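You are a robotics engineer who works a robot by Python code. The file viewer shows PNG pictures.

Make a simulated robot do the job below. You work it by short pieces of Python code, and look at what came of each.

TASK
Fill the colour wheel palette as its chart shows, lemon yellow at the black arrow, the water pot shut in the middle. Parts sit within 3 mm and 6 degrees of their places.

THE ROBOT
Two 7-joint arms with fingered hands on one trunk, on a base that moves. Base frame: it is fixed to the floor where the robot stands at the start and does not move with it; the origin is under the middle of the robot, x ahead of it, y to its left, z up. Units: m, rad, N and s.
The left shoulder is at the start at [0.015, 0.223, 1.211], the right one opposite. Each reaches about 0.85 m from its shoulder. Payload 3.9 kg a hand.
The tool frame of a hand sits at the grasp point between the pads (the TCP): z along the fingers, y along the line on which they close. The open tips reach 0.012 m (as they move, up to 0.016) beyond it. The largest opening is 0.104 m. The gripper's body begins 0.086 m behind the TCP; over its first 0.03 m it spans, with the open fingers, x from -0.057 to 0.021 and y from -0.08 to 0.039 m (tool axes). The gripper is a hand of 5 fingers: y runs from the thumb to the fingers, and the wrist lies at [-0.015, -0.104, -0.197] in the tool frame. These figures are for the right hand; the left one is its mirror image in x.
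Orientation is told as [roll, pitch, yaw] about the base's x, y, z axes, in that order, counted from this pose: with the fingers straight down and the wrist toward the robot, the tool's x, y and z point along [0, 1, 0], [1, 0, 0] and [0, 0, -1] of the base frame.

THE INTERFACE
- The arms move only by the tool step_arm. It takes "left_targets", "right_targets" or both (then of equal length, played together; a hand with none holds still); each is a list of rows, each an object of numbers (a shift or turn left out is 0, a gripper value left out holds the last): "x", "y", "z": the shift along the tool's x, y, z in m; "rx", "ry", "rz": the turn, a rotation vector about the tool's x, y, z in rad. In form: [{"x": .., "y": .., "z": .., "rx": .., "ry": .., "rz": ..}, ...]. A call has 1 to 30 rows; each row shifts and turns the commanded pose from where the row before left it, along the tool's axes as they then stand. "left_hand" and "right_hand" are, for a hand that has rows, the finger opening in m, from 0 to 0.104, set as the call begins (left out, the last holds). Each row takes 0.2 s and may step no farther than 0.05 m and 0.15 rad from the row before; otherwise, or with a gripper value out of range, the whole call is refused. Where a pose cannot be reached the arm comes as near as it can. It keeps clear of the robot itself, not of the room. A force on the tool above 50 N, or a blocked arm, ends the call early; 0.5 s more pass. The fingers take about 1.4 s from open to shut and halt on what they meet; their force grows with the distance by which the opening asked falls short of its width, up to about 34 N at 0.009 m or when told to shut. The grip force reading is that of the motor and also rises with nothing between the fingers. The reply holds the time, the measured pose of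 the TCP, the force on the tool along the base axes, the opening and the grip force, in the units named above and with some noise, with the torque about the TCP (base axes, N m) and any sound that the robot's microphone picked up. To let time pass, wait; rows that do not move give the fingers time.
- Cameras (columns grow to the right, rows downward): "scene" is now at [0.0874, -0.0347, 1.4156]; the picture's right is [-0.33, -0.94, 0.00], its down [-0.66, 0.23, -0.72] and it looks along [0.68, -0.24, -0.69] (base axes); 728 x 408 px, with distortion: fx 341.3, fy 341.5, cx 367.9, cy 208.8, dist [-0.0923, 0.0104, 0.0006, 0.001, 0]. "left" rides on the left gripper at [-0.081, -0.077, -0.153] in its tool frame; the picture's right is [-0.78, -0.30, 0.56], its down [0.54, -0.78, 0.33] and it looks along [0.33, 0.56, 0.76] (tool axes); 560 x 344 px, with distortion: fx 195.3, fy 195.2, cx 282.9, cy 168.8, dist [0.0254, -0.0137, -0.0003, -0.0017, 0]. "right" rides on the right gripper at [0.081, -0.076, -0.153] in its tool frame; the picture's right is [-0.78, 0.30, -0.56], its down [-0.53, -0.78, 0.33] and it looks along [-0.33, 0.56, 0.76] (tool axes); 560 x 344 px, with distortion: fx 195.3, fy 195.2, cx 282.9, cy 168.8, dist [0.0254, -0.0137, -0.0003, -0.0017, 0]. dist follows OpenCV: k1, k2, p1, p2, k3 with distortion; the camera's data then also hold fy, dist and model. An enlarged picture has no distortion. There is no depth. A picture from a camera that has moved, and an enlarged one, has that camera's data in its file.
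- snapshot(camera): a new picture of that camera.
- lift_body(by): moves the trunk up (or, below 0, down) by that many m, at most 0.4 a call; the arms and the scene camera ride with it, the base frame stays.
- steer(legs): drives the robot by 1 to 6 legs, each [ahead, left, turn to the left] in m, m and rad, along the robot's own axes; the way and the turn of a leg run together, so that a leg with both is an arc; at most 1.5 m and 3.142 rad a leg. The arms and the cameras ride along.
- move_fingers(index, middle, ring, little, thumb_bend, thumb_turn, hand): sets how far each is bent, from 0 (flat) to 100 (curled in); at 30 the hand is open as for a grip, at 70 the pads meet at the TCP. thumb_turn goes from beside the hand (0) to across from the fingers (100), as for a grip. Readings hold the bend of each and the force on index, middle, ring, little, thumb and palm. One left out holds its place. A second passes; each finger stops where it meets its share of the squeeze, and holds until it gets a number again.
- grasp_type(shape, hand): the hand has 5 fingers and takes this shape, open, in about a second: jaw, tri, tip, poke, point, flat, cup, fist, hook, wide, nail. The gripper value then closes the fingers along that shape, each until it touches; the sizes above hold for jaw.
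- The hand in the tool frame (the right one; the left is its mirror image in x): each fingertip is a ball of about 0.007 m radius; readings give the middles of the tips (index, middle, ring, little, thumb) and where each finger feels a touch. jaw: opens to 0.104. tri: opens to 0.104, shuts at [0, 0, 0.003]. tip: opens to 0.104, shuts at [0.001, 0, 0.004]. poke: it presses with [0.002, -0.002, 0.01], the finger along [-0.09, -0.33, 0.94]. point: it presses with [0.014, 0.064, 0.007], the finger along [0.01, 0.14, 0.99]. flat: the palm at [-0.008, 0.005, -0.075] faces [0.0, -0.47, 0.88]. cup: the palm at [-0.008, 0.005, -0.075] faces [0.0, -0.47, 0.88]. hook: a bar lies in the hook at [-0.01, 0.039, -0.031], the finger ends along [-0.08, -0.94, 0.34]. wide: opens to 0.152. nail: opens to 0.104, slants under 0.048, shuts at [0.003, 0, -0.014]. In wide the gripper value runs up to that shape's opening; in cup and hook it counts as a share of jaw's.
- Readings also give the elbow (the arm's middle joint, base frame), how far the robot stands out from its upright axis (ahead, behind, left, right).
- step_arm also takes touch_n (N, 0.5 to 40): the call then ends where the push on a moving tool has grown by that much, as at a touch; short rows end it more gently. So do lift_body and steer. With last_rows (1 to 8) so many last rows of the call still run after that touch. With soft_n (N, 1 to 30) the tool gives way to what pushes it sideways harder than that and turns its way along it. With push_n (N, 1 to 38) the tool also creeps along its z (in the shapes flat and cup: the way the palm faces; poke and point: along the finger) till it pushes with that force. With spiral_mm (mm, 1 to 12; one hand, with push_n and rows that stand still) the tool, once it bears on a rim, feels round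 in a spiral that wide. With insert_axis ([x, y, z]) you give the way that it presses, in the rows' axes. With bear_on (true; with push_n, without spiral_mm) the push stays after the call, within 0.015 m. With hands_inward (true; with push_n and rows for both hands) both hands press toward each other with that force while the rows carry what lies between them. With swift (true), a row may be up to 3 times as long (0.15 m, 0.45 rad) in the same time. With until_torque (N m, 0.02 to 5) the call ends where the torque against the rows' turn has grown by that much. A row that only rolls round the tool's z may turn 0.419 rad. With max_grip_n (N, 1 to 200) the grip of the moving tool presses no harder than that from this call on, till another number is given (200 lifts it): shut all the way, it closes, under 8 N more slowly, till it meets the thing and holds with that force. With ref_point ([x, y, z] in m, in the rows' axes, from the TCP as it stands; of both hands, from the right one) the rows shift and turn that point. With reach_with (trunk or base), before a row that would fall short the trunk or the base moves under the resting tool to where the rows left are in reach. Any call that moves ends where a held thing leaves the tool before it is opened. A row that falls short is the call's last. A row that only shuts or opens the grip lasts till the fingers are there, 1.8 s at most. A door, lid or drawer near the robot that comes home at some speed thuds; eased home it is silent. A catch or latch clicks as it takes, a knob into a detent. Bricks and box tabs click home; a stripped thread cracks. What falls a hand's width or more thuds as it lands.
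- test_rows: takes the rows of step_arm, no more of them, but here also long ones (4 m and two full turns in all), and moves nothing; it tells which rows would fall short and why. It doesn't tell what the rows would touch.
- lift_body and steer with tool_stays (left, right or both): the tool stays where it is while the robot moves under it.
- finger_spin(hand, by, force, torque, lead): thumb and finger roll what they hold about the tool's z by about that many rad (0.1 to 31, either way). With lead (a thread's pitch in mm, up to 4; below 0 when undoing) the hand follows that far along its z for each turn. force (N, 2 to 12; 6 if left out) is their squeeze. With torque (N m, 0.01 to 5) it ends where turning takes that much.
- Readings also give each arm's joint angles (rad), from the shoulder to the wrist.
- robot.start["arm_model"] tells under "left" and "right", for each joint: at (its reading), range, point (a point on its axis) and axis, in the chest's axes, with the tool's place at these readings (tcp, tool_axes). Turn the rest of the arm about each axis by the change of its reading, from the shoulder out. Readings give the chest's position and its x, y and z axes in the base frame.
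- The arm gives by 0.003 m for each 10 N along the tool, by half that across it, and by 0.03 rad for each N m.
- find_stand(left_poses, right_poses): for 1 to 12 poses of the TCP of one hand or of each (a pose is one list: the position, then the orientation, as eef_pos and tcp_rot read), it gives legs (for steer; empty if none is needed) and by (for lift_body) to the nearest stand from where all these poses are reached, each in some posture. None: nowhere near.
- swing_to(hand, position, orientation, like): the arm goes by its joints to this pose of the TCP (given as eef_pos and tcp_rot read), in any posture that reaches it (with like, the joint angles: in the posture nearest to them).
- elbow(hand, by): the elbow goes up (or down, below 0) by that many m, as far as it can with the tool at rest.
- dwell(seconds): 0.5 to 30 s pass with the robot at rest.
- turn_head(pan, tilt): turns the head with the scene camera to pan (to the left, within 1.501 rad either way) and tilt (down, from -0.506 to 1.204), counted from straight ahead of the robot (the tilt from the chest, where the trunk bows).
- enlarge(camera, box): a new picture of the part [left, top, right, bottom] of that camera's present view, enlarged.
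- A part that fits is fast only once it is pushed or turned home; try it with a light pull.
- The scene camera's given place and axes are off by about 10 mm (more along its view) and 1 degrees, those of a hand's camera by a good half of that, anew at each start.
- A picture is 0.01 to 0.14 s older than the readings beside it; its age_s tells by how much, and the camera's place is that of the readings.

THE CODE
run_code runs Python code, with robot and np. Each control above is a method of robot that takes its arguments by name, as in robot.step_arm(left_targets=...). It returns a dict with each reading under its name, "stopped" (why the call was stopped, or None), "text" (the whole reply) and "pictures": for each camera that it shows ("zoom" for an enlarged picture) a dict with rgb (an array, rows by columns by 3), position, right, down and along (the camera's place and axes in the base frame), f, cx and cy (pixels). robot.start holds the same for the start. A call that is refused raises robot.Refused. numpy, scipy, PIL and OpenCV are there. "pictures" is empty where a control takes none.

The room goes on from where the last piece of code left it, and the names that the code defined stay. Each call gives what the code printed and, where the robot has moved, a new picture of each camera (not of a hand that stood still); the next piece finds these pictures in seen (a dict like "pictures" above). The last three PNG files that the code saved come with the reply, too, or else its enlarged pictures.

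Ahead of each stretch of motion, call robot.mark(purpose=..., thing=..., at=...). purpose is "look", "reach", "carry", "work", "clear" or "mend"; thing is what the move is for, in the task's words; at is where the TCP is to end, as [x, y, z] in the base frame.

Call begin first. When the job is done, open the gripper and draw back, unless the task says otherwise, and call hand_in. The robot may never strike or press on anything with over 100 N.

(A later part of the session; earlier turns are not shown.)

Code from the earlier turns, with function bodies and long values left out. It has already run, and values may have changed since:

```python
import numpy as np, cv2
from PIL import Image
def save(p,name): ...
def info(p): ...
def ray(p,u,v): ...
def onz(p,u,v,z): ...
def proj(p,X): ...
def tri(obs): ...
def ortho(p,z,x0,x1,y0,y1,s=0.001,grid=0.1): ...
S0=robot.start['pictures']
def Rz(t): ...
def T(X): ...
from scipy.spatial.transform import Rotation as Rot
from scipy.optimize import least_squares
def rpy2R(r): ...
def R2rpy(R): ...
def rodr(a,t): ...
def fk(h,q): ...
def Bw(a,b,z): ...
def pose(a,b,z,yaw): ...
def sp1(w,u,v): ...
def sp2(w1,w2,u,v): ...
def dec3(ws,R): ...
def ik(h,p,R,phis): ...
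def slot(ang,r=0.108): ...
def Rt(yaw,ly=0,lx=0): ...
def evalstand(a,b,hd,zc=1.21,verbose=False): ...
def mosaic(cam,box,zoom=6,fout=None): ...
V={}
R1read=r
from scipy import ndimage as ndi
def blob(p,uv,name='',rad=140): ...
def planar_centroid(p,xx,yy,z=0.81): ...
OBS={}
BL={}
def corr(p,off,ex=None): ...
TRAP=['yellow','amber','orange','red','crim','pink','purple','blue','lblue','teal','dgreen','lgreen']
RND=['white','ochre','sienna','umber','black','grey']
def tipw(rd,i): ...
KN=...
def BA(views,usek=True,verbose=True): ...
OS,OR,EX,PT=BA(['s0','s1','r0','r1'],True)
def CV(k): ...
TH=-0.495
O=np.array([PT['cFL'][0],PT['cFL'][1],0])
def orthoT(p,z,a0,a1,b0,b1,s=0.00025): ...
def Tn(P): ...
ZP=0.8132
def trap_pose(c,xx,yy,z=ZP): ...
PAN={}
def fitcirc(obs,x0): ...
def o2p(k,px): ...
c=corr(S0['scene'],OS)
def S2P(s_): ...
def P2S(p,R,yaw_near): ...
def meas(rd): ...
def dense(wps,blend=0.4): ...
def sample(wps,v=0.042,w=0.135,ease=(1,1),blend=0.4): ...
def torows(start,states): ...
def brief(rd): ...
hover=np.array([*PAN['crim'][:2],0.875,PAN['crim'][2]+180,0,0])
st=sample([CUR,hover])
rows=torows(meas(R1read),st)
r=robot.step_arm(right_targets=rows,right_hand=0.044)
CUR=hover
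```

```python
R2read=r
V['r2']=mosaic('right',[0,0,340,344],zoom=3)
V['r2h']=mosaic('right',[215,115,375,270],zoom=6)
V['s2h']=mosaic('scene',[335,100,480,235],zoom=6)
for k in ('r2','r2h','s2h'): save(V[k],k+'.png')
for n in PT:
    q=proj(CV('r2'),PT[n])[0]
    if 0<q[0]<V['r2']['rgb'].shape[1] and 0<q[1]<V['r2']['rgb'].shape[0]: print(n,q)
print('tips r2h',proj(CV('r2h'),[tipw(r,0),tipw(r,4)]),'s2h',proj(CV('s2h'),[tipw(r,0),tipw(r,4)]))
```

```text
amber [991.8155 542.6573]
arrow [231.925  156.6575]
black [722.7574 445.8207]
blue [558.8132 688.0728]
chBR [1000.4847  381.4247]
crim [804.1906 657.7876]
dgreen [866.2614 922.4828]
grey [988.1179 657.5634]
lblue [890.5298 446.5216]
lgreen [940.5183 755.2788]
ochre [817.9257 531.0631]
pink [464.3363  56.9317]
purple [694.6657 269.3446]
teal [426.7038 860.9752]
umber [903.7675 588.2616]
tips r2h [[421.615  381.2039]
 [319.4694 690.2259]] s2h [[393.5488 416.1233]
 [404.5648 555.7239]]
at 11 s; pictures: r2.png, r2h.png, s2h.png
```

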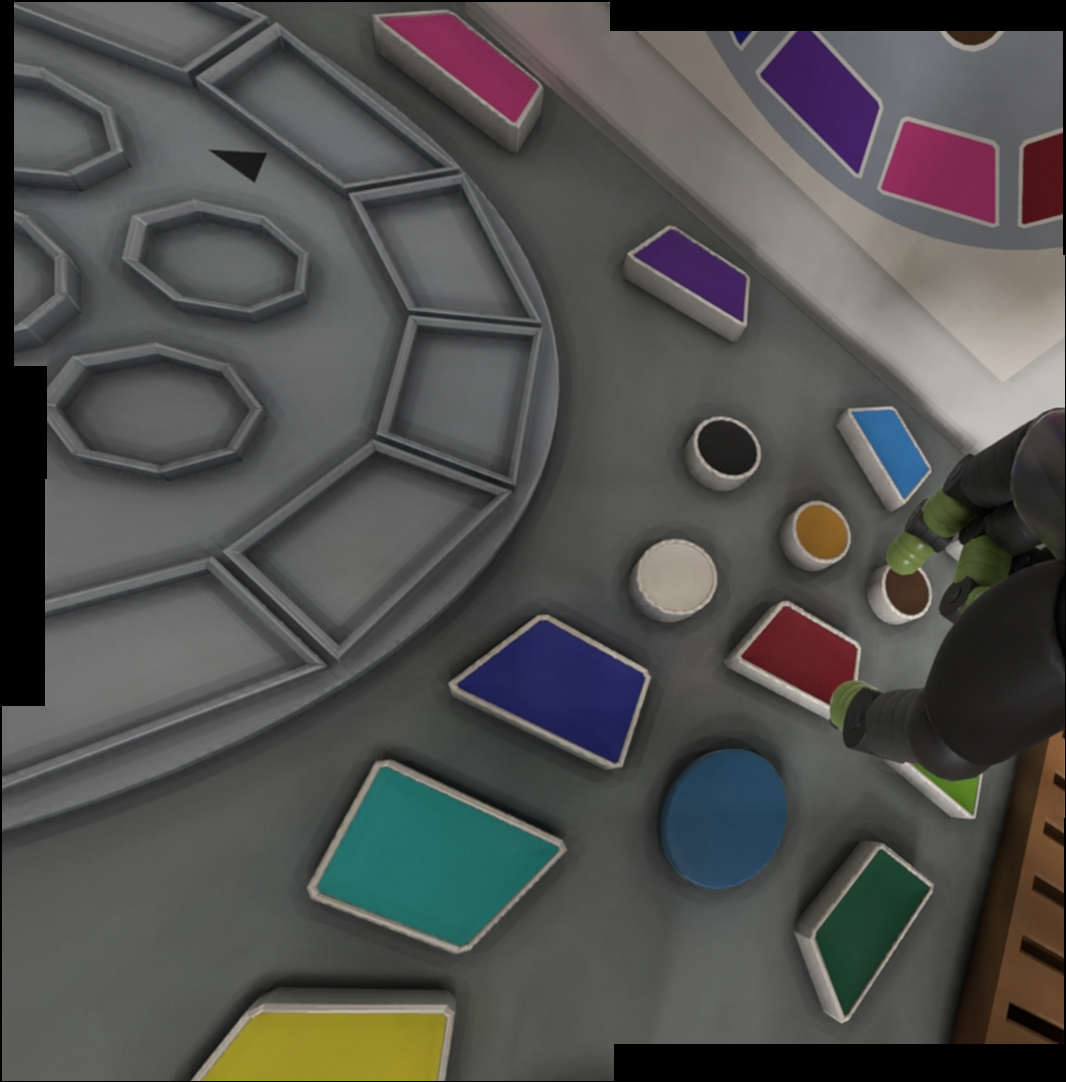

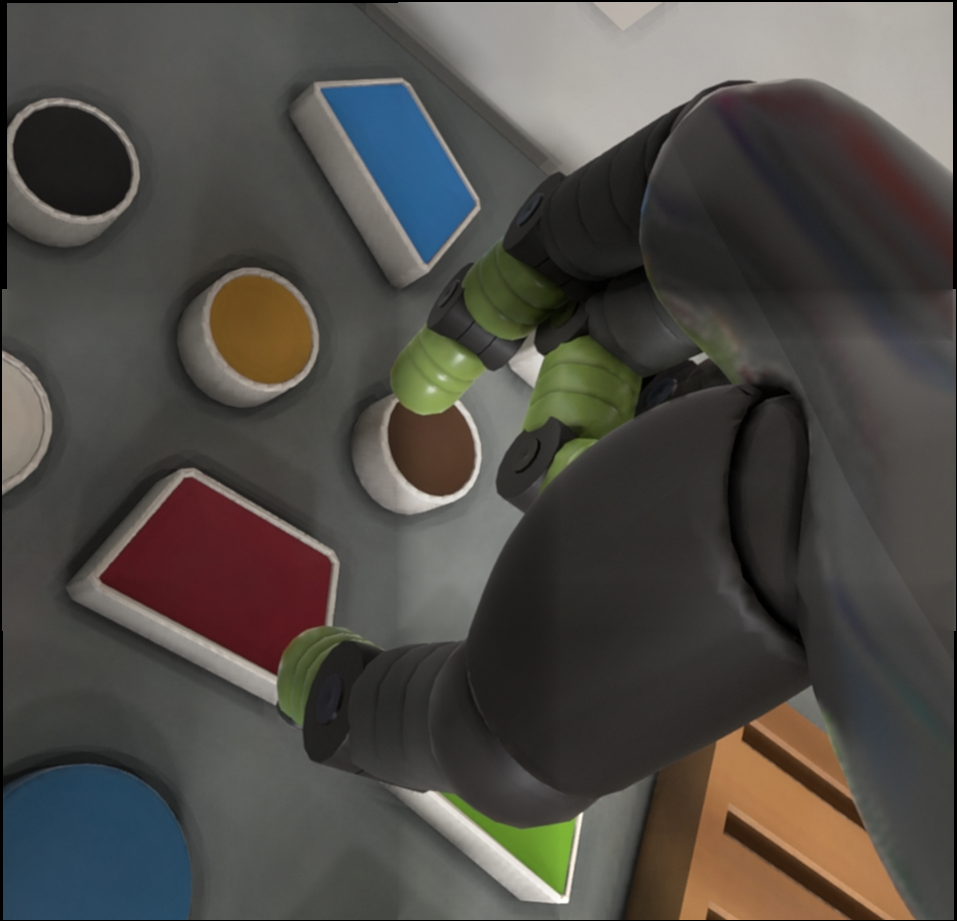

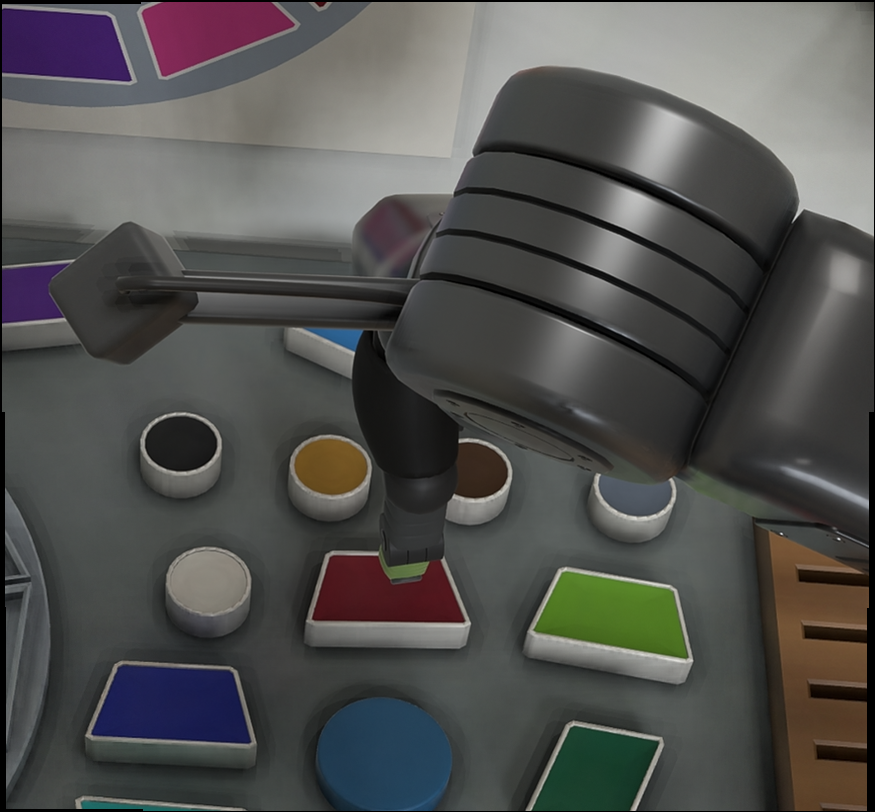

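```python
for n in ['arrow','black','blue','dgreen','lblue','ochre','pink','purple','teal']:
    uv=proj(CV('r2'),PT[n])[0];xx,yy=blob(V['r2'],uv,n,rad=170);BL['r2',n]=(xx,yy);c,area,_,_=planar_centroid(V['r2'],xx,yy,0.813);OBS['r2',n]=(c,0.8);print(n,c-uv,area*1e6)
OBS['r2','chBR']=(np.array([1003,381.]),1.5)
KR=[('r2h','r2',tipw(R2read,0),(427,378),2.0)]
def BA(views,verbose=True):
    names=sorted({n for k,n in OBS if k in views and sum((kk,n) in OBS for kk in views)>=2})
    X0=np.array([PT[n] if n in PT else tri([(V[k],*OBS[k,n][0]) for k in views if (k,n) in OBS])[0] for n in names])
    nv=len(views)
    def unpack(x): return x[:6],x[6:12],x[12:12+6*nv].reshape(nv,6),x[12+6*nv:].reshape(-1,3)
    idx={k:[i for i,n in enumerate(names) if (k,n) in OBS] for k in views}
    uv={k:np.array([OBS[k,names[i]][0] for i in idx[k]]) for k in views};sg={k:np.array([OBS[k,names[i]][1] for i in idx[k]]) for k in views}
    it=[i for i,n in enumerate(names) if n in TRAP];ir=[i for i,n in enumerate(names) if n in RND]
    def res(x,parts=False):
        os_,or_,ex,X=unpack(x);out=[];pr={}
        for j,k in enumerate(views):
            c=corr(V[k],os_ if V[k]['cam']=='scene' else or_,ex[j]);e=(proj(c,X[idx[k]])-uv[k]);pr[k]=e;out.append((e/sg[k][:,None]).ravel())
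        for k,kk,Xk,q,sk in KN:
            c=corr(V[k],os_,ex[views.index(kk)]);e=proj(c,Xk)[0]-q;pr[k,tuple(q)]=e;out.append(e/sk)
        for k,kk,Xk,q,sk in KR:
            e=proj(corr(V[k],or_),Xk)[0]-q;pr[k,tuple(q)]=e;out.append(e/sk)
        out+= [os_/np.array([.012,.012,.012,.007,.007,.012]),or_/np.array([.008,.008,.008,.005,.005,.007]),(ex/np.array([.001,.001,.001,.0004,.0004,.0004])).ravel(),(X[it,2]-X[it,2].mean())/0.0002,(X[ir,2]-X[ir,2].mean())/0.0002]
        return pr if parts else np.concatenate(out)
    sol=least_squares(res,np.r_[OS,OR,np.zeros(6*nv),X0.ravel()],x_scale=0.001,loss='soft_l1',f_scale=2)
    os_,or_,ex,X=unpack(sol.x);cov=np.linalg.inv(sol.jac.T@sol.jac);sd=np.sqrt(np.diag(cov))
    if verbose:
        print('cost',sol.cost,'\nscene',os_,sd[:6],'\nright',or_,sd[6:12]);print(ex)
        print({k:np.round(np.sqrt((e**2).mean()),2) if e.ndim>1 else e.round(1) for k,e in res(sol.x,True).items()})
        for n,x,s_ in zip(names,X,unpack(sd)[3]):
            if n in ('crim','arrow','orange','red','cFL','chBR'): print(n,T(x),s_)
    return os_,or_,dict(zip(views,ex)),dict(zip(names,X))
OS,OR,EX,PT=BA(['s0','s1','r0','r1','r2'])
```

```text
arrow [11.945   4.5947] 69.53858565740411
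black [5.0487 1.1157] 499.9927769337956
blue [ 8.019 -0.658] 1239.8087704262646
dgreen [ 4.7302 -2.2299] 1207.3441935359062
lblue [2.9651 0.9054] 1151.685957023713
ochre [3.8669 0.3356] 501.9862405643063
pink [7.1077 4.0434] 1257.8457074598862
purple [4.5801 2.1011] 1214.7017883308845
teal [10.9525 -3.5803] 1232.469473213313
cost 16.318413533363834 
scene [-0.004   0.0192  0.0112 -0.0005  0.0051  0.0102] [0.0015 0.0018 0.0018 0.0012 0.0011 0.0017] 
right [-0.0087  0.0097  0.0008  0.0004  0.0016 -0.0099] [0.0015 0.0015 0.0018 0.0005 0.0005 0.0015]
[[-0.0001  0.0001  0.0003 -0.0001  0.0001 -0.0001]
 [ 0.     -0.0001 -0.0005  0.0001 -0.0001  0.    ]
 [-0.0006  0.0001  0.0003 -0.0001 -0.0002  0.0001]
 [-0.0003 -0.0004 -0.0007  0.0004 -0.     -0.0002]
 [ 0.0008 -0.0001  0.0001 -0.0002  0.0003  0.0002]]
{'s0': np.float64(0.29), 's1': np.float64(0.33), 'r0': np.float64(0.5), 'r1': np.float64(0.36), 'r2': np.float64(0.33), ('s1h', (806, 296)): array([-2.5, -0.6]), ('s1h', (561, 157)): array([-2.5, -2.6]), ('s0h', (113, 262)): array([1.8, 4.4]), ('r2h', (427, 378)): array([-0.5, -0.4])}
arrow [ 0.237  -0.1432  0.8106] [0.001  0.001  0.0013]
cFL [-0.0002  0.0002  0.7978] [0.0013 0.0012 0.0015]
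chBR [ 0.3822 -0.41    0.8488] [0.0016 0.0014 0.0019]
crim [ 0.2016 -0.3936  0.8131] [0.0008 0.0009 0.0012]
orange [ 0.3326 -0.0514  0.8131] [0.0011 0.0011 0.0012]
red [ 0.0401 -0.4877  0.8131] [0.0009 0.0009 0.0012]
at 11 s; pictures: none, as the robot has not moved
```

```python
ZP=0.8131;ZT=0.7985
def refit():
    for n in TRAP:
        rs=[trap_pose(CV(k),*BL[k,n],z=PT[n][2]) for k in ('s1','r1','r2','s0','r0') if (k,n) in BL]
        a=np.array([x[0] for x in rs[:3]]);ang=np.degrees(np.angle(np.exp(1j*np.radians(a[:,2])).sum()))
        PAN[n]=np.r_[a[:,:2].mean(0),ang]
    for n in RND:
        if n in PT: PAN[n]=np.r_[T(PT[n])[:2],0]
old=dict(PAN);refit();PAN['white']=old['white']+(PAN['black']-old['black'])
print({n:(PAN[n]-old[n]).round(4) for n in PAN})
PC=np.array([0.1588,-0.1432]);PROT=0.0
ZG=0.8130
def go(wps,hand=None,v=0.042,w=0.135,ease=(1,1),test=False,blend=0.4,**kw):
    global r,CUR
    m=meas(r);s0=P2S(*m,CUR[3]);st=sample([s0]+list(wps),v,w,ease,blend);rows=torows(m,st)
    if test:
        print(len(rows),robot.test_rows(right_targets=rows[:30])['text'].split('\n')[0]);return st
    assert len(rows)<=30,len(rows)
    if hand is not None: kw['right_hand']=hand
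    r=robot.step_arm(right_targets=rows,**kw);CUR=np.array(wps[-1],float);brief(r);return st
def grip(wd,n=1,**kw):
    global r
    r=robot.step_arm(right_targets=[{}]*n,right_hand=wd,**kw);brief(r)
g=np.array([*PAN['crim'][:2],ZG,PAN['crim'][2]+180,0,0]);print(g)
go([g],v=0.015,touch_n=3)
```

```text
{'yellow': array([-0.0008, -0.0004,  0.23  ]), 'amber': array([-0.0005, -0.0011, -0.0839]), 'orange': array([ 0.0001, -0.0005,  0.4855]), 'red': array([-0.0011, -0.0006, -0.0406]), 'crim': array([-0.0006, -0.0008,  0.0105]), 'pink': array([-0.    , -0.0007, -0.1715]), 'purple': array([-0.0002, -0.0008,  0.0782]), 'blue': array([-0.0007, -0.0006, -0.2032]), 'lblue': array([-0.0003, -0.001 , -0.1388]), 'teal': array([-0.0007, -0.0004, -0.1162]), 'dgreen': array([-0.0009, -0.0008, -0.0393]), 'lgreen': array([-0.0007, -0.0009, -0.0847]), 'white': array([-0.0004, -0.0008,  0.    ]), 'ochre': array([-0.0005, -0.0008,  0.    ]), 'sienna': array([-0.0005, -0.0013,  0.    ]), 'umber': array([-0.0006, -0.0009,  0.    ]), 'black': array([-0.0004, -0.0008,  0.    ]), 'grey': array([-0.0007, -0.001 ,  0.    ])}
[ 0.2025 -0.3936  0.813   4.4301  0.      0.    ]
t 14.6 stop None S [ 0.2028 -0.3945  0.8118  4.5262  0.0573  0.1719] F [0.5, 0.2, 0.5] w 0.0428 gf 0.0 ff [0.7, 0.0, 0.0, 0.0, 0.0, 0.0] 
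  q [-0.283, 0.775, -0.082, 2.236, 0.112, -1.477, 1.187] elb [ 0.0012 -0.6996  0.9801] tips [0.0003, 0.0293, 0.0043] [0.0, -0.0296, 0.0026]
   ["right joints allow a turn about the tool's z of: [0.698, -2.618]"]
at 15 s; pictures: scene, right
```

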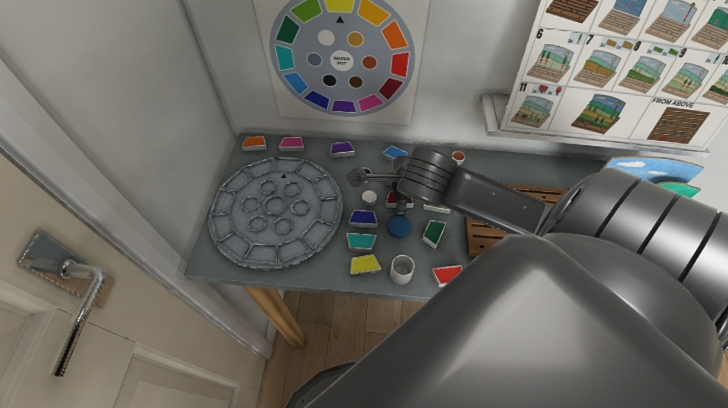

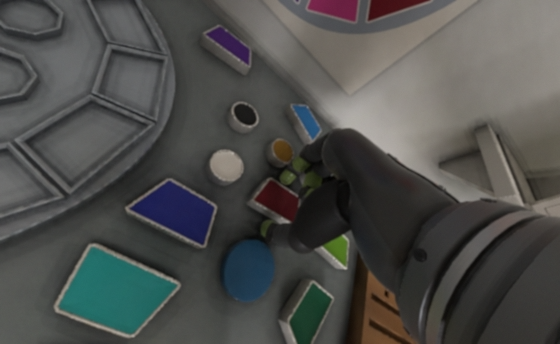

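```python
for i in range(4):
    x=robot.snapshot(camera='right');print({k:x[k] for k in x if k in('right_eef_pos','right_tcp_rot','right_finger forces','time_s')},x['pictures']['right']['position'],x['pictures']['right']['along'])
print(x['text'])
V['r3h']=mosaic('right',[225,125,345,260],zoom=6);save(V['r3h'],'r3h.png')
V['s3h']=mosaic('scene',[345,160,465,235],zoom=6);save(V['s3h'],'s3h.png')
print(r['text'])
```

```text
{} [ 0.6613 -0.3429  0.9664] [ 0.3719 -0.5283 -0.7633]
{} [ 0.6613 -0.3429  0.9664] [ 0.3719 -0.5283 -0.7633]
{} [ 0.6613 -0.3429  0.9664] [ 0.3719 -0.5283 -0.7633]
{} [ 0.6613 -0.3429  0.9664] [ 0.3719 -0.5283 -0.7633]
taken
time_s: 14.6
left_eef_pos: [0.3398, -0.0303, 0.4125]
left_tcp_rot: [-0.189, 0.41, 0.392]
left_ft_force: [0.1, -0.4, -0.5]
left_torque: [-0.02, -0.02, -0.01]
left_grip_width: 0.1037
left_gripper_force: 0.1
left_shape: jaw
left_bend: [30.0, 30.0, 30.0, 30.0, 30.0, 97.0]
left_finger forces: [0.0, 0.1, 0.0, 0.1, 0.1, 0.0]
left_fingertips: [[-0.0058, 0.0577, 0.0033], [0.0107, 0.0589, 0.0047], [0.0286, 0.0598, 0.0], [0.0428, 0.0577, -0.0194], [0.0002, -0.0588, 0.003]]
left_joint angles: [-0.295, 0.051, -0.302, 0.894, 0.003, -0.298, 0.499]
left_elbow: [0.1534, 0.0231, 0.8908]
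right_eef_pos: [0.697, -0.4491, 0.8118]
right_tcp_rot: [0.001, 0.003, -0.416]
right_ft_force: [0.5, 0.2, 0.5]
right_torque: [-0.01, 0.0, 0.0]
right_grip_width: 0.0428
right_gripper_force: 0.0
right_shape: tip
right_bend: [53.0, 93.0, 95.0, 96.0, 55.0, 100.0]
right_finger forces: [0.7, 0.0, 0.0, 0.0, 0.0, 0.0]
right_fingertips: [[0.0003, 0.0293, 0.0043], [-0.0092, -0.0033, -0.0471], [-0.0253, -0.0065, -0.056], [-0.0356, -0.0081, -0.0616], [0.0, -0.0296, 0.0026]]
right_touch: [[0.0035, 0.0308, 0.011], -, -, -, -]
right_joint angles: [-0.283, 0.775, -0.082, 2.236, 0.112, -1.477, 1.187]
right_elbow: [0.3747, -0.6218, 0.9801]
right joints allow a turn about the tool's z of: [0.698, -2.618]
trunk travel left (down, up): [-0.325, 0.066]
robot x, y, heading: [0.2851, -0.1796, 0.285]
stands out: [0.369, 0.353, 0.296, 0.531]
chest position: [0.2575, -0.1882, 1.2111]
chest axes: [[0.9599, 0.2801, -0.015], [-0.2801, 0.96, 0.0011], [0.0148, 0.0032, 0.9999]]
head pan, tilt: [-0.679, 0.97]
at 15 s; pictures: r3h.png, s3h.png
```

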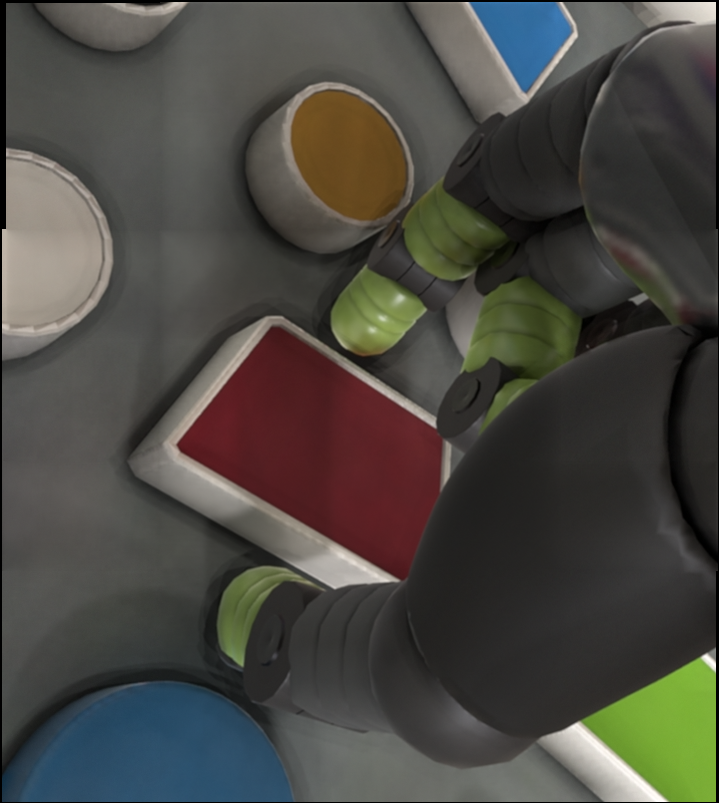

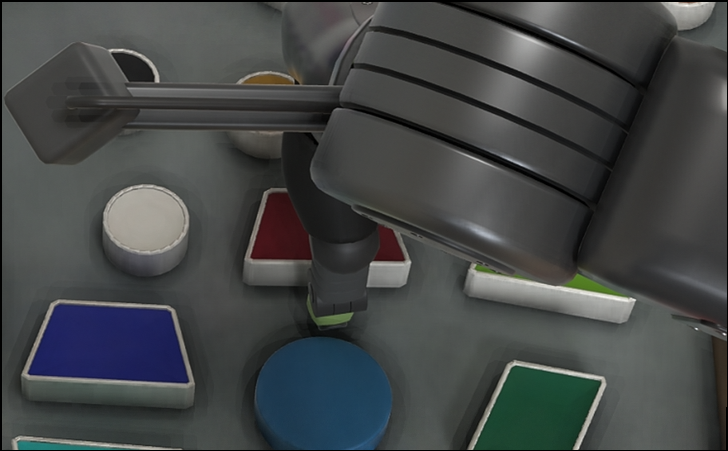

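```python
R3read=r
r=robot.step_arm(right_targets=[{'z':-0.0025},{}],right_hand=0.0,max_grip_n=6);brief(r);print(r['right_touch'])
V['r4h']=mosaic('right',[225,140,335,260],zoom=6);save(V['r4h'],'r4h.png')
```

```text
t 15.5 stop None S [ 0.2024 -0.3946  0.816   4.5262  0.0573  0.1719] F [0.4, -0.5, -0.4] w 0.0267 gf 6.3 ff [2.1, 0.1, 0.0, 0.0, 2.0, 0.0] 
  q [-0.283, 0.778, -0.077, 2.244, 0.115, -1.484, 1.187] elb [ 0.0022 -0.6991  0.9802] tips [0.0002, 0.0211, 0.0045] [0.0002, -0.0233, 0.0031]
   ["right joints allow a turn about the tool's z of: [0.698, -1.047]"]
[[0.0001, 0.0162, 0.0039], None, None, None, [0.0005, -0.0161, 0.0033]]
at 16 s; pictures: scene, right, r4h.png
```

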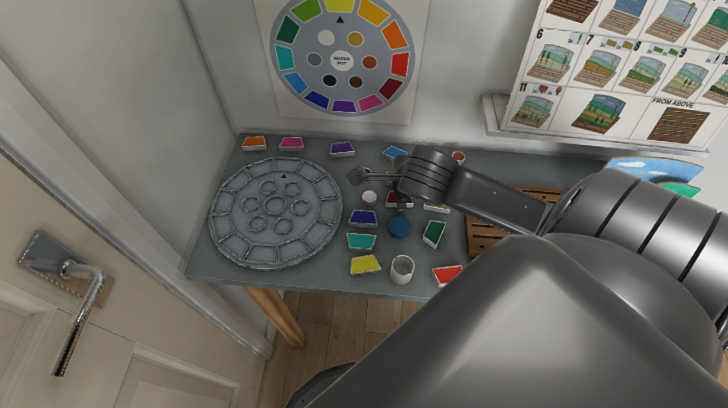

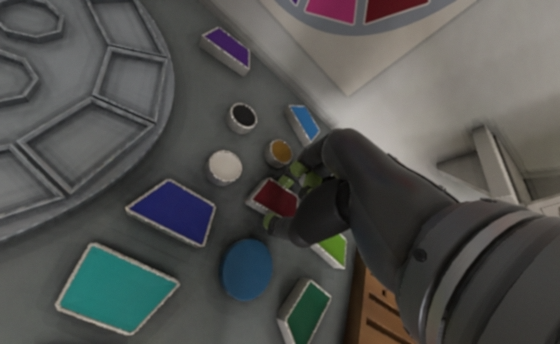

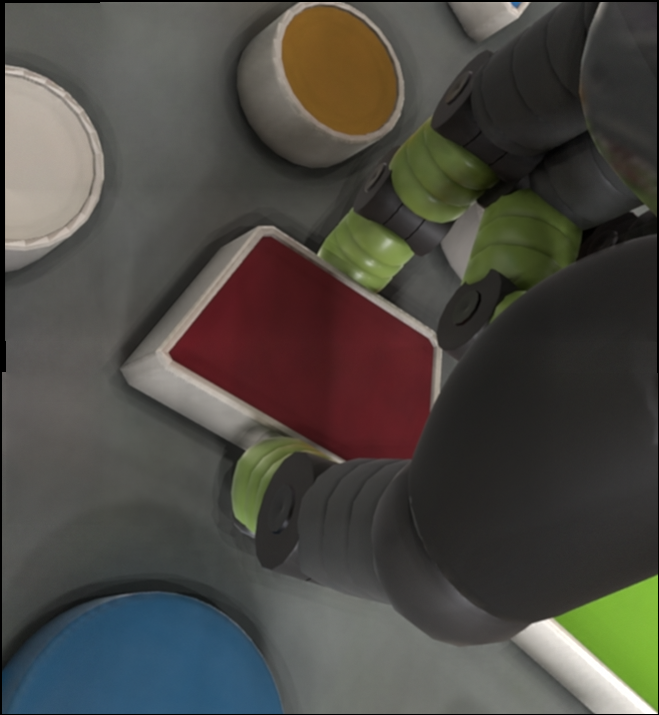

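```python
R4read=r
def vert_h(c,top,bot,z):
    X=onz(c,*top,z);so=least_squares(lambda h:proj(c,X-np.array([0,0,h[0]]))[0]-bot,[0.014]);return so.x[0],so.fun
print(vert_h(CV('s3h'),(120,377),(121,404),ZP),vert_h(CV('s1'),(1150,669),(1150,686),ZP),vert_h(CV('s1'),(1550,311),(1547,333),ZP),vert_h(CV('s0'),(1043,375),(1042,395),ZP),vert_h(CV('r3h'),(163,447),(130,464),ZP))
PAINT=np.array([[0.0141,0.0265],[0.0141,-0.0265],[-0.0141,-0.0189],[-0.0141,0.0189]])  # (outward, left)
def contour(p,uv,name,rad=330):
    xx,yy=blob(p,uv,name,rad);m=np.zeros(p['rgb'].shape[:2],np.uint8);m[yy,xx]=1
    cs,_=cv2.findContours(m,cv2.RETR_EXTERNAL,cv2.CHAIN_APPROX_NONE);C=max(cs,key=len)[:,0].astype(float)
    t=np.roll(C,-4,0)-np.roll(C,4,0);t/=np.linalg.norm(t,axis=1)[:,None]+1e-9;n=np.stack([t[:,1],-t[:,0]],1)
    if ((C-C.mean(0))*n).sum()<0:n=-n
    k=max(3,0.0009*p['f']/np.linalg.norm(onz(p,*uv,0.82)-p['position']))
    Q=np.clip(np.round(C+n*k).astype(int),0,np.array(m.shape[::-1])-1);col=p['rgb'][Q[:,1],Q[:,0]].astype(float)
    ok=(col.min(1)>88)&(col.max(1)-col.min(1)<0.3*col.max(1))
    return (C+0.5*n)[ok]
def fitpan(c,C,s0,rnd=False,sz=0.0007,stilt=0.02,show=None):
    # s0: a,b,ztop,outward angle (deg), in the table frame
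    D=c['along'][None]+((C[:,0]-c['cx'])/c['f'])[:,None]*c['right']+((C[:,1]-c['cy'])/c['f'])[:,None]*c['down'];D=D@Rz(TH);o=T(c['position'])
    def res(x):
        R=Rz(np.radians(x[3]))@Rot.from_rotvec([x[4],x[5],0]).as_matrix();ol=R.T@(o-x[:3]);dl=D@R;q=ol[:2]+dl[:,:2]*(-ol[2]/dl[:,2])[:,None]
        if rnd: e=np.linalg.norm(q,axis=1)-0.0133
        else:
            es=[]
            for i in range(4):
                A,B=PAINT[i],PAINT[(i+1)%4];t=(B-A)/np.linalg.norm(B-A);es.append((q-A)@np.array([-t[1],t[0]]))
            e=np.max(es,0)
        return np.r_[(e-x[6])/0.0002/np.sqrt(len(e)/40),(x[2]-s0[2])/sz,x[4]/stilt,x[5]/stilt,x[6]/0.0002,(x[3]-s0[3])/(0.01 if rnd else 30)]
    so=least_squares(res,np.r_[s0,0,0,0],loss='soft_l1',x_scale=[1e-3,1e-3,1e-3,1,.02,.02,1e-3]);x=so.x
    rms=np.median(np.abs(so.fun[:-5]))*0.0002*np.sqrt(len(C)/40)
    if show:
        im=c['rgb'].copy();R=Rz(np.radians(x[3]))@Rot.from_rotvec([x[4],x[5],0]).as_matrix()
        poly=PAINT if not rnd else 0.0133*np.stack([np.cos(np.linspace(0,6.28,24)),np.sin(np.linspace(0,6.28,24))],1)
        uv=proj(c,[Bw(*(x[:3]+R@np.r_[q,0])) for q in poly]);cv2.polylines(im,[uv.round().astype(np.int32)],True,(0,255,255),1)
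        for q in C[::4]: im[int(q[1]),int(q[0])]=(255,0,255)
        Image.fromarray(im).save(show)
    return x,rms,len(C)
for k in ('r2h','r3h','r4h'):
    c=corr(V[k],OR);uv=proj(c,Bw(PAN['crim'][0]+0.003,PAN['crim'][1]+0.008,ZP))[0];C=contour(c,uv,'crim')
    print(k,fitpan(c,C,[*PAN['crim'][:2],0.814,PAN['crim'][2]],sz=0.003,stilt=0.005,show='fit.png'))
print(PAN['crim'])
```

```text
(np.float64(0.017519617879318217), array([-1.5834, -0.0343])) (np.float64(0.011174385635101319), array([-0.1914, -0.0022])) (np.float64(0.012316992037941071), array([-2.5608, -0.6675])) (np.float64(0.011731615319171867), array([-2.4455, -0.4306])) (np.float64(0.012315013882430666), array([-0.6617, -1.4306]))
r2h (array([   0.201 ,   -0.3923,    0.8176, -175.7635,    0.002 ,   -0.0015,   -0.0001]), np.float64(5.069551739199254e-05), 489)
r3h (array([   0.2008,   -0.391 ,    0.8168, -176.0836,   -0.0056,   -0.0007,   -0.    ]), np.float64(0.00011069947235541454), 549)
r4h (array([   0.1302,   -0.3423,    0.9753, -175.5797,   -0.0002,   -0.0001,    0.    ]), np.float64(1.3220279979167823e-06), 1439)
[   0.2025   -0.3936 -175.5699]
at 16 s; pictures: fit.png
```

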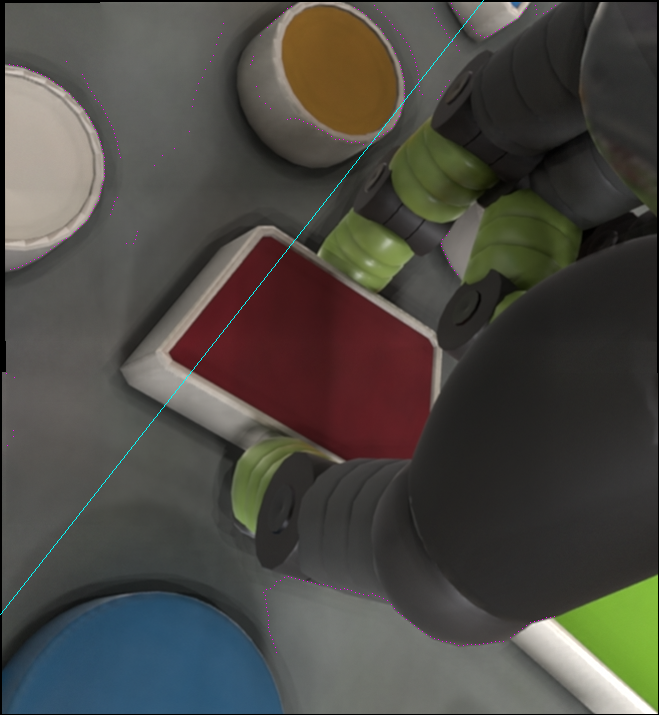

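```python
def blob2(p,uv,name='',rad=330):
    im=p['rgb'].astype(np.float32);u,v=int(uv[0]),int(uv[1]);x0,y0=max(0,u-rad),max(0,v-rad)
    sub=cv2.GaussianBlur(im[y0:v+rad,x0:u+rad],(0,0),0.7);c=np.median(im[max(v-4,0):v+5,max(u-4,0):u+5].reshape(-1,3),0)
    ch=lambda x:(x-x.mean(-1,keepdims=True))/(x.mean(-1,keepdims=True)+8)
    cc=ch(c);sc=ch(sub)
    if name=='black': m=sub.mean(2)<c.mean()+35
    elif name=='white':
        m=(np.abs(sub.mean(2)-c.mean())<12)&(np.linalg.norm(sc-cc,axis=2)<0.05)
    else:
        t=(sc@cc)/(cc@cc);off=np.linalg.norm(sc-t[...,None]*cc,axis=2)/np.linalg.norm(cc)
        ref=np.array([160,156,150.]);half=ch((c+ref)/2)@cc/(cc@cc)
        m=(t>half)&(off<(0.25 if name!='grey' else 0.6)*np.maximum(t,0.6))&(t<2)
        if name in('grey','umber'): m&=sub.mean(2)<(c.mean()+165)/2
    m=ndi.binary_opening(m,iterations=2);lab,n=ndi.label(m);assert lab[v-y0,u-x0]>0
    m=ndi.binary_fill_holes(lab==lab[v-y0,u-x0]);yy,xx=np.nonzero(m);return xx+x0,yy+y0
blob_old=blob;blob=blob2
for k,c in [('s1',CV('s1')),('r1',CV('r1')),('r2',CV('r2'))]+[(k,corr(V[k],OR)) for k in ('r2h','r3h','r4h')]:
    uv=proj(c,Bw(PAN['crim'][0]+0.003,PAN['crim'][1]+0.008,ZP))[0];C=contour(c,uv,'crim')
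    print(k,fitpan(c,C,[*PAN['crim'][:2],0.814,PAN['crim'][2]],sz=0.0001,stilt=0.005,show='fit.png'))
Image.fromarray(V['r2']['rgb'][590:790,430:680]).resize((1250,1000),Image.BICUBIC).save('c1.png')
Image.fromarray(V['r2']['rgb'][820:1040,770:960]).resize((950,1100),Image.BICUBIC).save('c2.png')
```

```text
s1 (array([   0.2018,   -0.3935,    0.814 , -175.9025,    0.0016,   -0.0163,    0.0001]), np.float64(9.925987257259913e-05), 380)
r1 (array([   0.2023,   -0.3936,    0.814 , -175.6311,    0.0001,   -0.0028,    0.    ]), np.float64(0.00012299465803980794), 258)
r2 (array([   0.2021,   -0.3932,    0.814 , -175.7964,    0.0042,   -0.0011,   -0.    ]), np.float64(9.550266702571156e-05), 239)
r2h (array([   0.2025,   -0.3935,    0.814 , -175.8865,    0.0056,   -0.002 ,    0.0001]), np.float64(5.65600504998113e-05), 487)
r3h (array([   0.2023,   -0.3922,    0.814 , -176.0183,    0.0027,   -0.0013,    0.0002]), np.float64(7.295011724369054e-05), 543)
r4h (array([   0.2027,   -0.3919,    0.814 , -176.0464,   -0.0003,   -0.0012,    0.0002]), np.float64(6.594569357927942e-05), 430)
at 16 s; pictures: fit.png, c1.png, c2.png
```

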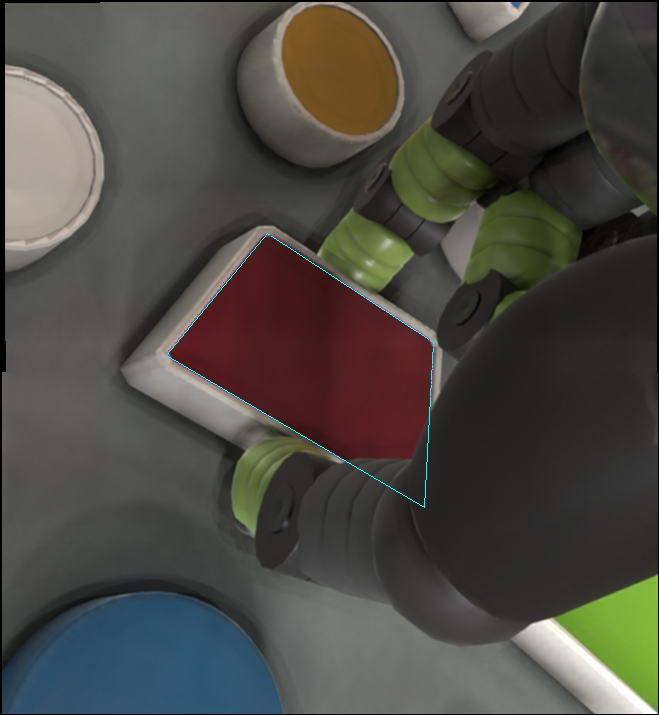

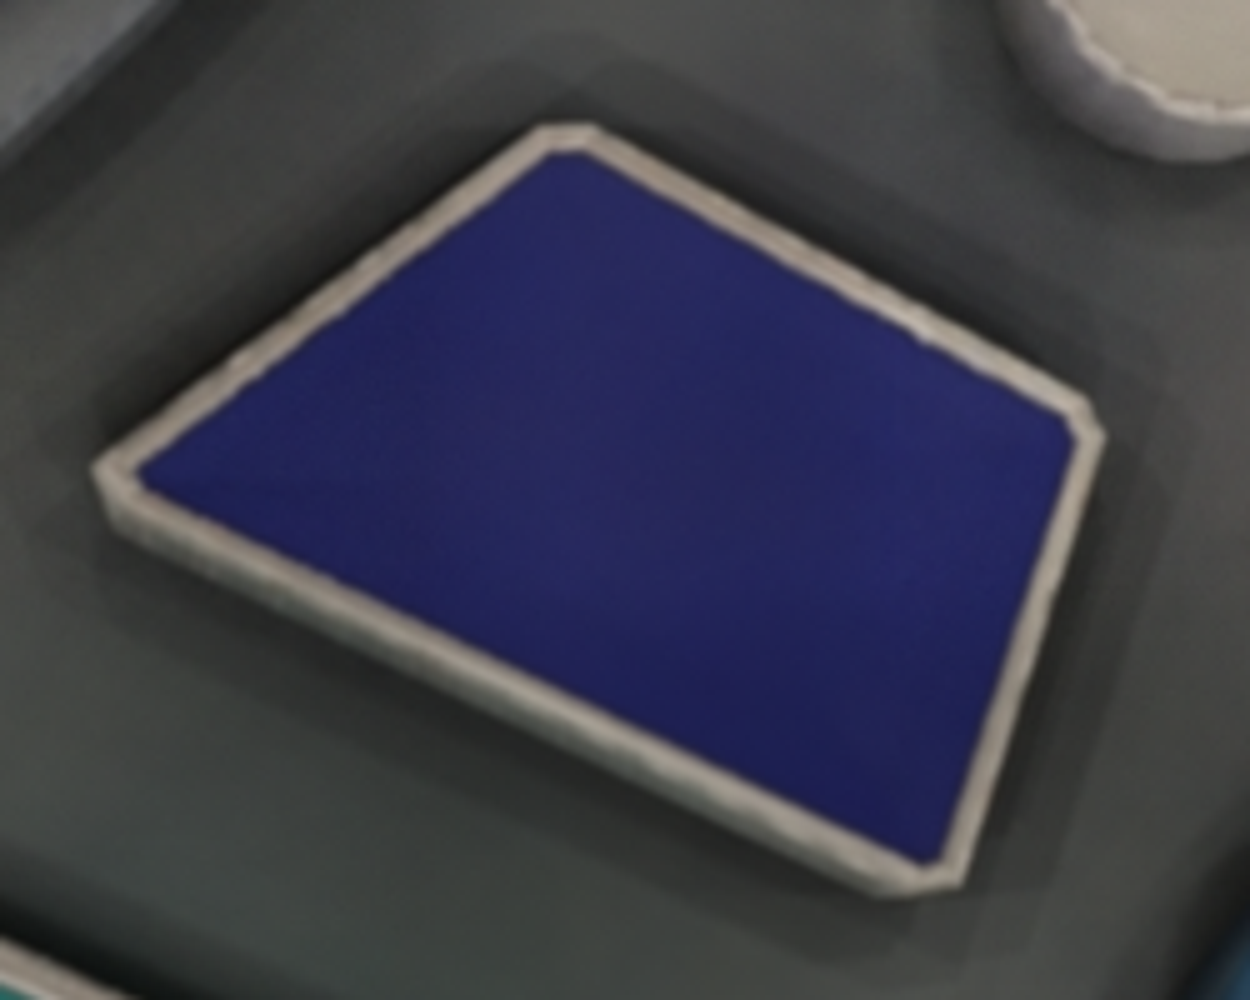

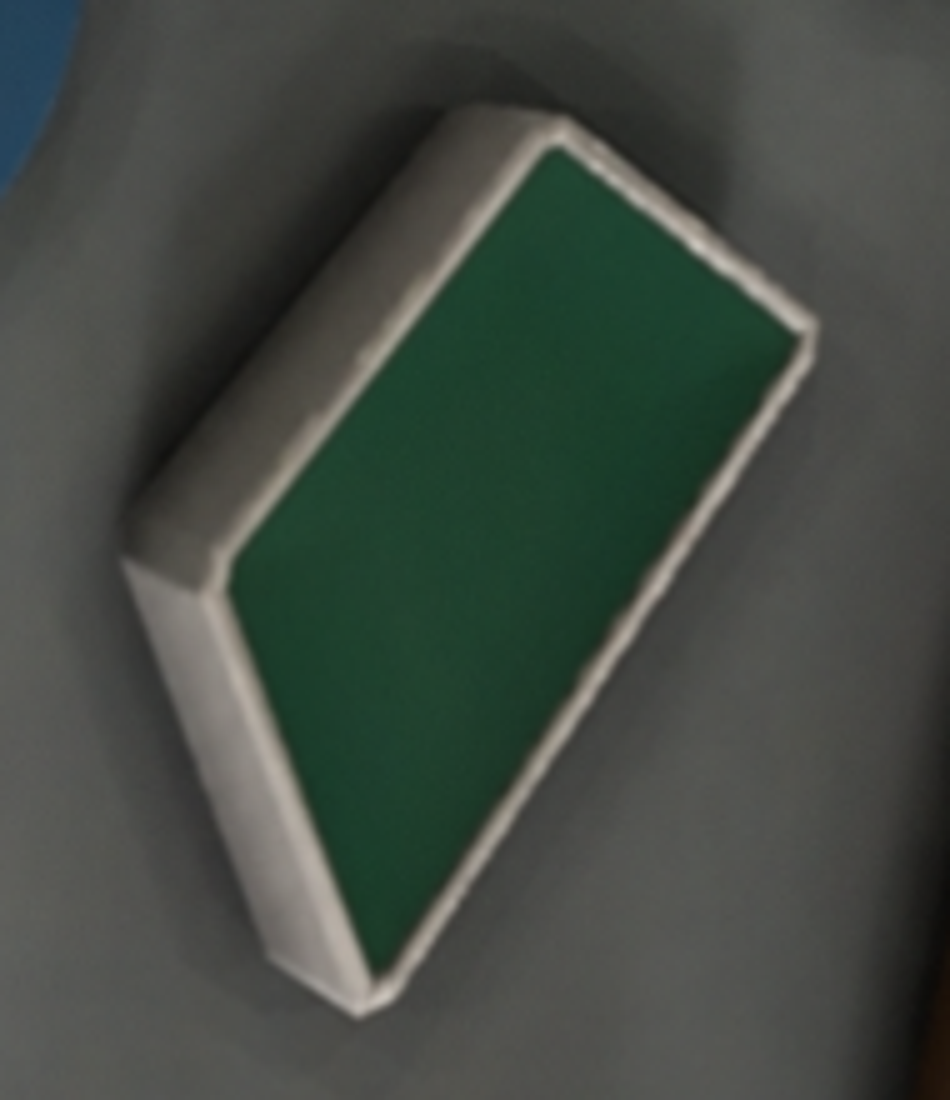

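```python
print(vert_h(CV('r2'),(811,939),(794.4,931.6),0.814))
SLOT=dict(yellow=0,amber=-30,orange=-60,red=-90,crim=-120,pink=-150,purple=180,blue=150,lblue=120,teal=90,dgreen=60,lgreen=30)
WELL=dict(white=30,ochre=-30,sienna=-90,umber=-150,black=150,grey=90)
RS=0.1079;RW=0.052
def slotpose(n,pc=None):
    pc=np.r_[PC,PROT] if pc is None else pc
    ang=(SLOT[n] if n in SLOT else WELL.get(n,0))+pc[2];rr=RS if n in SLOT else (RW if n in WELL else 0)
    return np.r_[pc[:2]+rr*np.array([np.cos(np.radians(ang)),np.sin(np.radians(ang))]),ang]
def wrap(x): return (x+180)%360-180
def toplace(S,pan,slot,z):
    # S: tool state, pan: (a,b,angle) with that tool state -> tool state with the pan over the slot
    d=wrap(slot[2]-pan[2]);off=Rz(np.radians(d))[:2,:2]@(S[:2]-np.array(pan[:2]))
    return np.r_[slot[:2]+off,z,S[3]+d,S[4:6]]
S=P2S(*meas(r),CUR[3]);pan=[0.2027,-0.3925,-176.0]
tg=toplace(S,pan,slotpose('crim'),0.816+0.011+0.016);tg[4:]=0;print(tg)
up=S.copy();up[2]=0.87;ov=tg.copy();ov[2]=0.875
robot.mark(purpose='carry',thing='crimson pan',at=[float(x) for x in Bw(tg[0],tg[1],0.829)])
go([up,ov,tg],test=True)
go([up,ov,tg]);print(r['right_touch'])
V['h']=mosaic('right',[60,20,345,300],zoom=4);save(V['h'],'h.png')
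```

```text
(np.float64(0.013543682716105529), array([ 0.193 , -0.4056]))
[ 0.1064 -0.2381  0.843  60.5262  0.      0.    ]
11 every row is in reach
t 18.3 stop None S [ 0.1081 -0.2368  0.8419 60.2766 -0.2865  0.2865] F [0.0, -0.1, -1.5] w 0.027 gf 5.7 ff [5.2, 0.0, 0.1, 0.0, 5.0, 0.1] 
  q [0.134, 0.771, -0.508, 2.255, 0.421, -1.297, 0.555] elb [ 0.0675 -0.6283  0.9723] tips [0.0002, 0.0201, 0.0039] [-0.0006, -0.0218, 0.0032]
   ["right joints allow a turn about the tool's z of: [1.571, -4.014]"]
[[-0.0002, 0.0159, 0.0035], None, None, None, [-0.0003, -0.0172, 0.0034]]
at 18 s; pictures: scene, right, h.png
```

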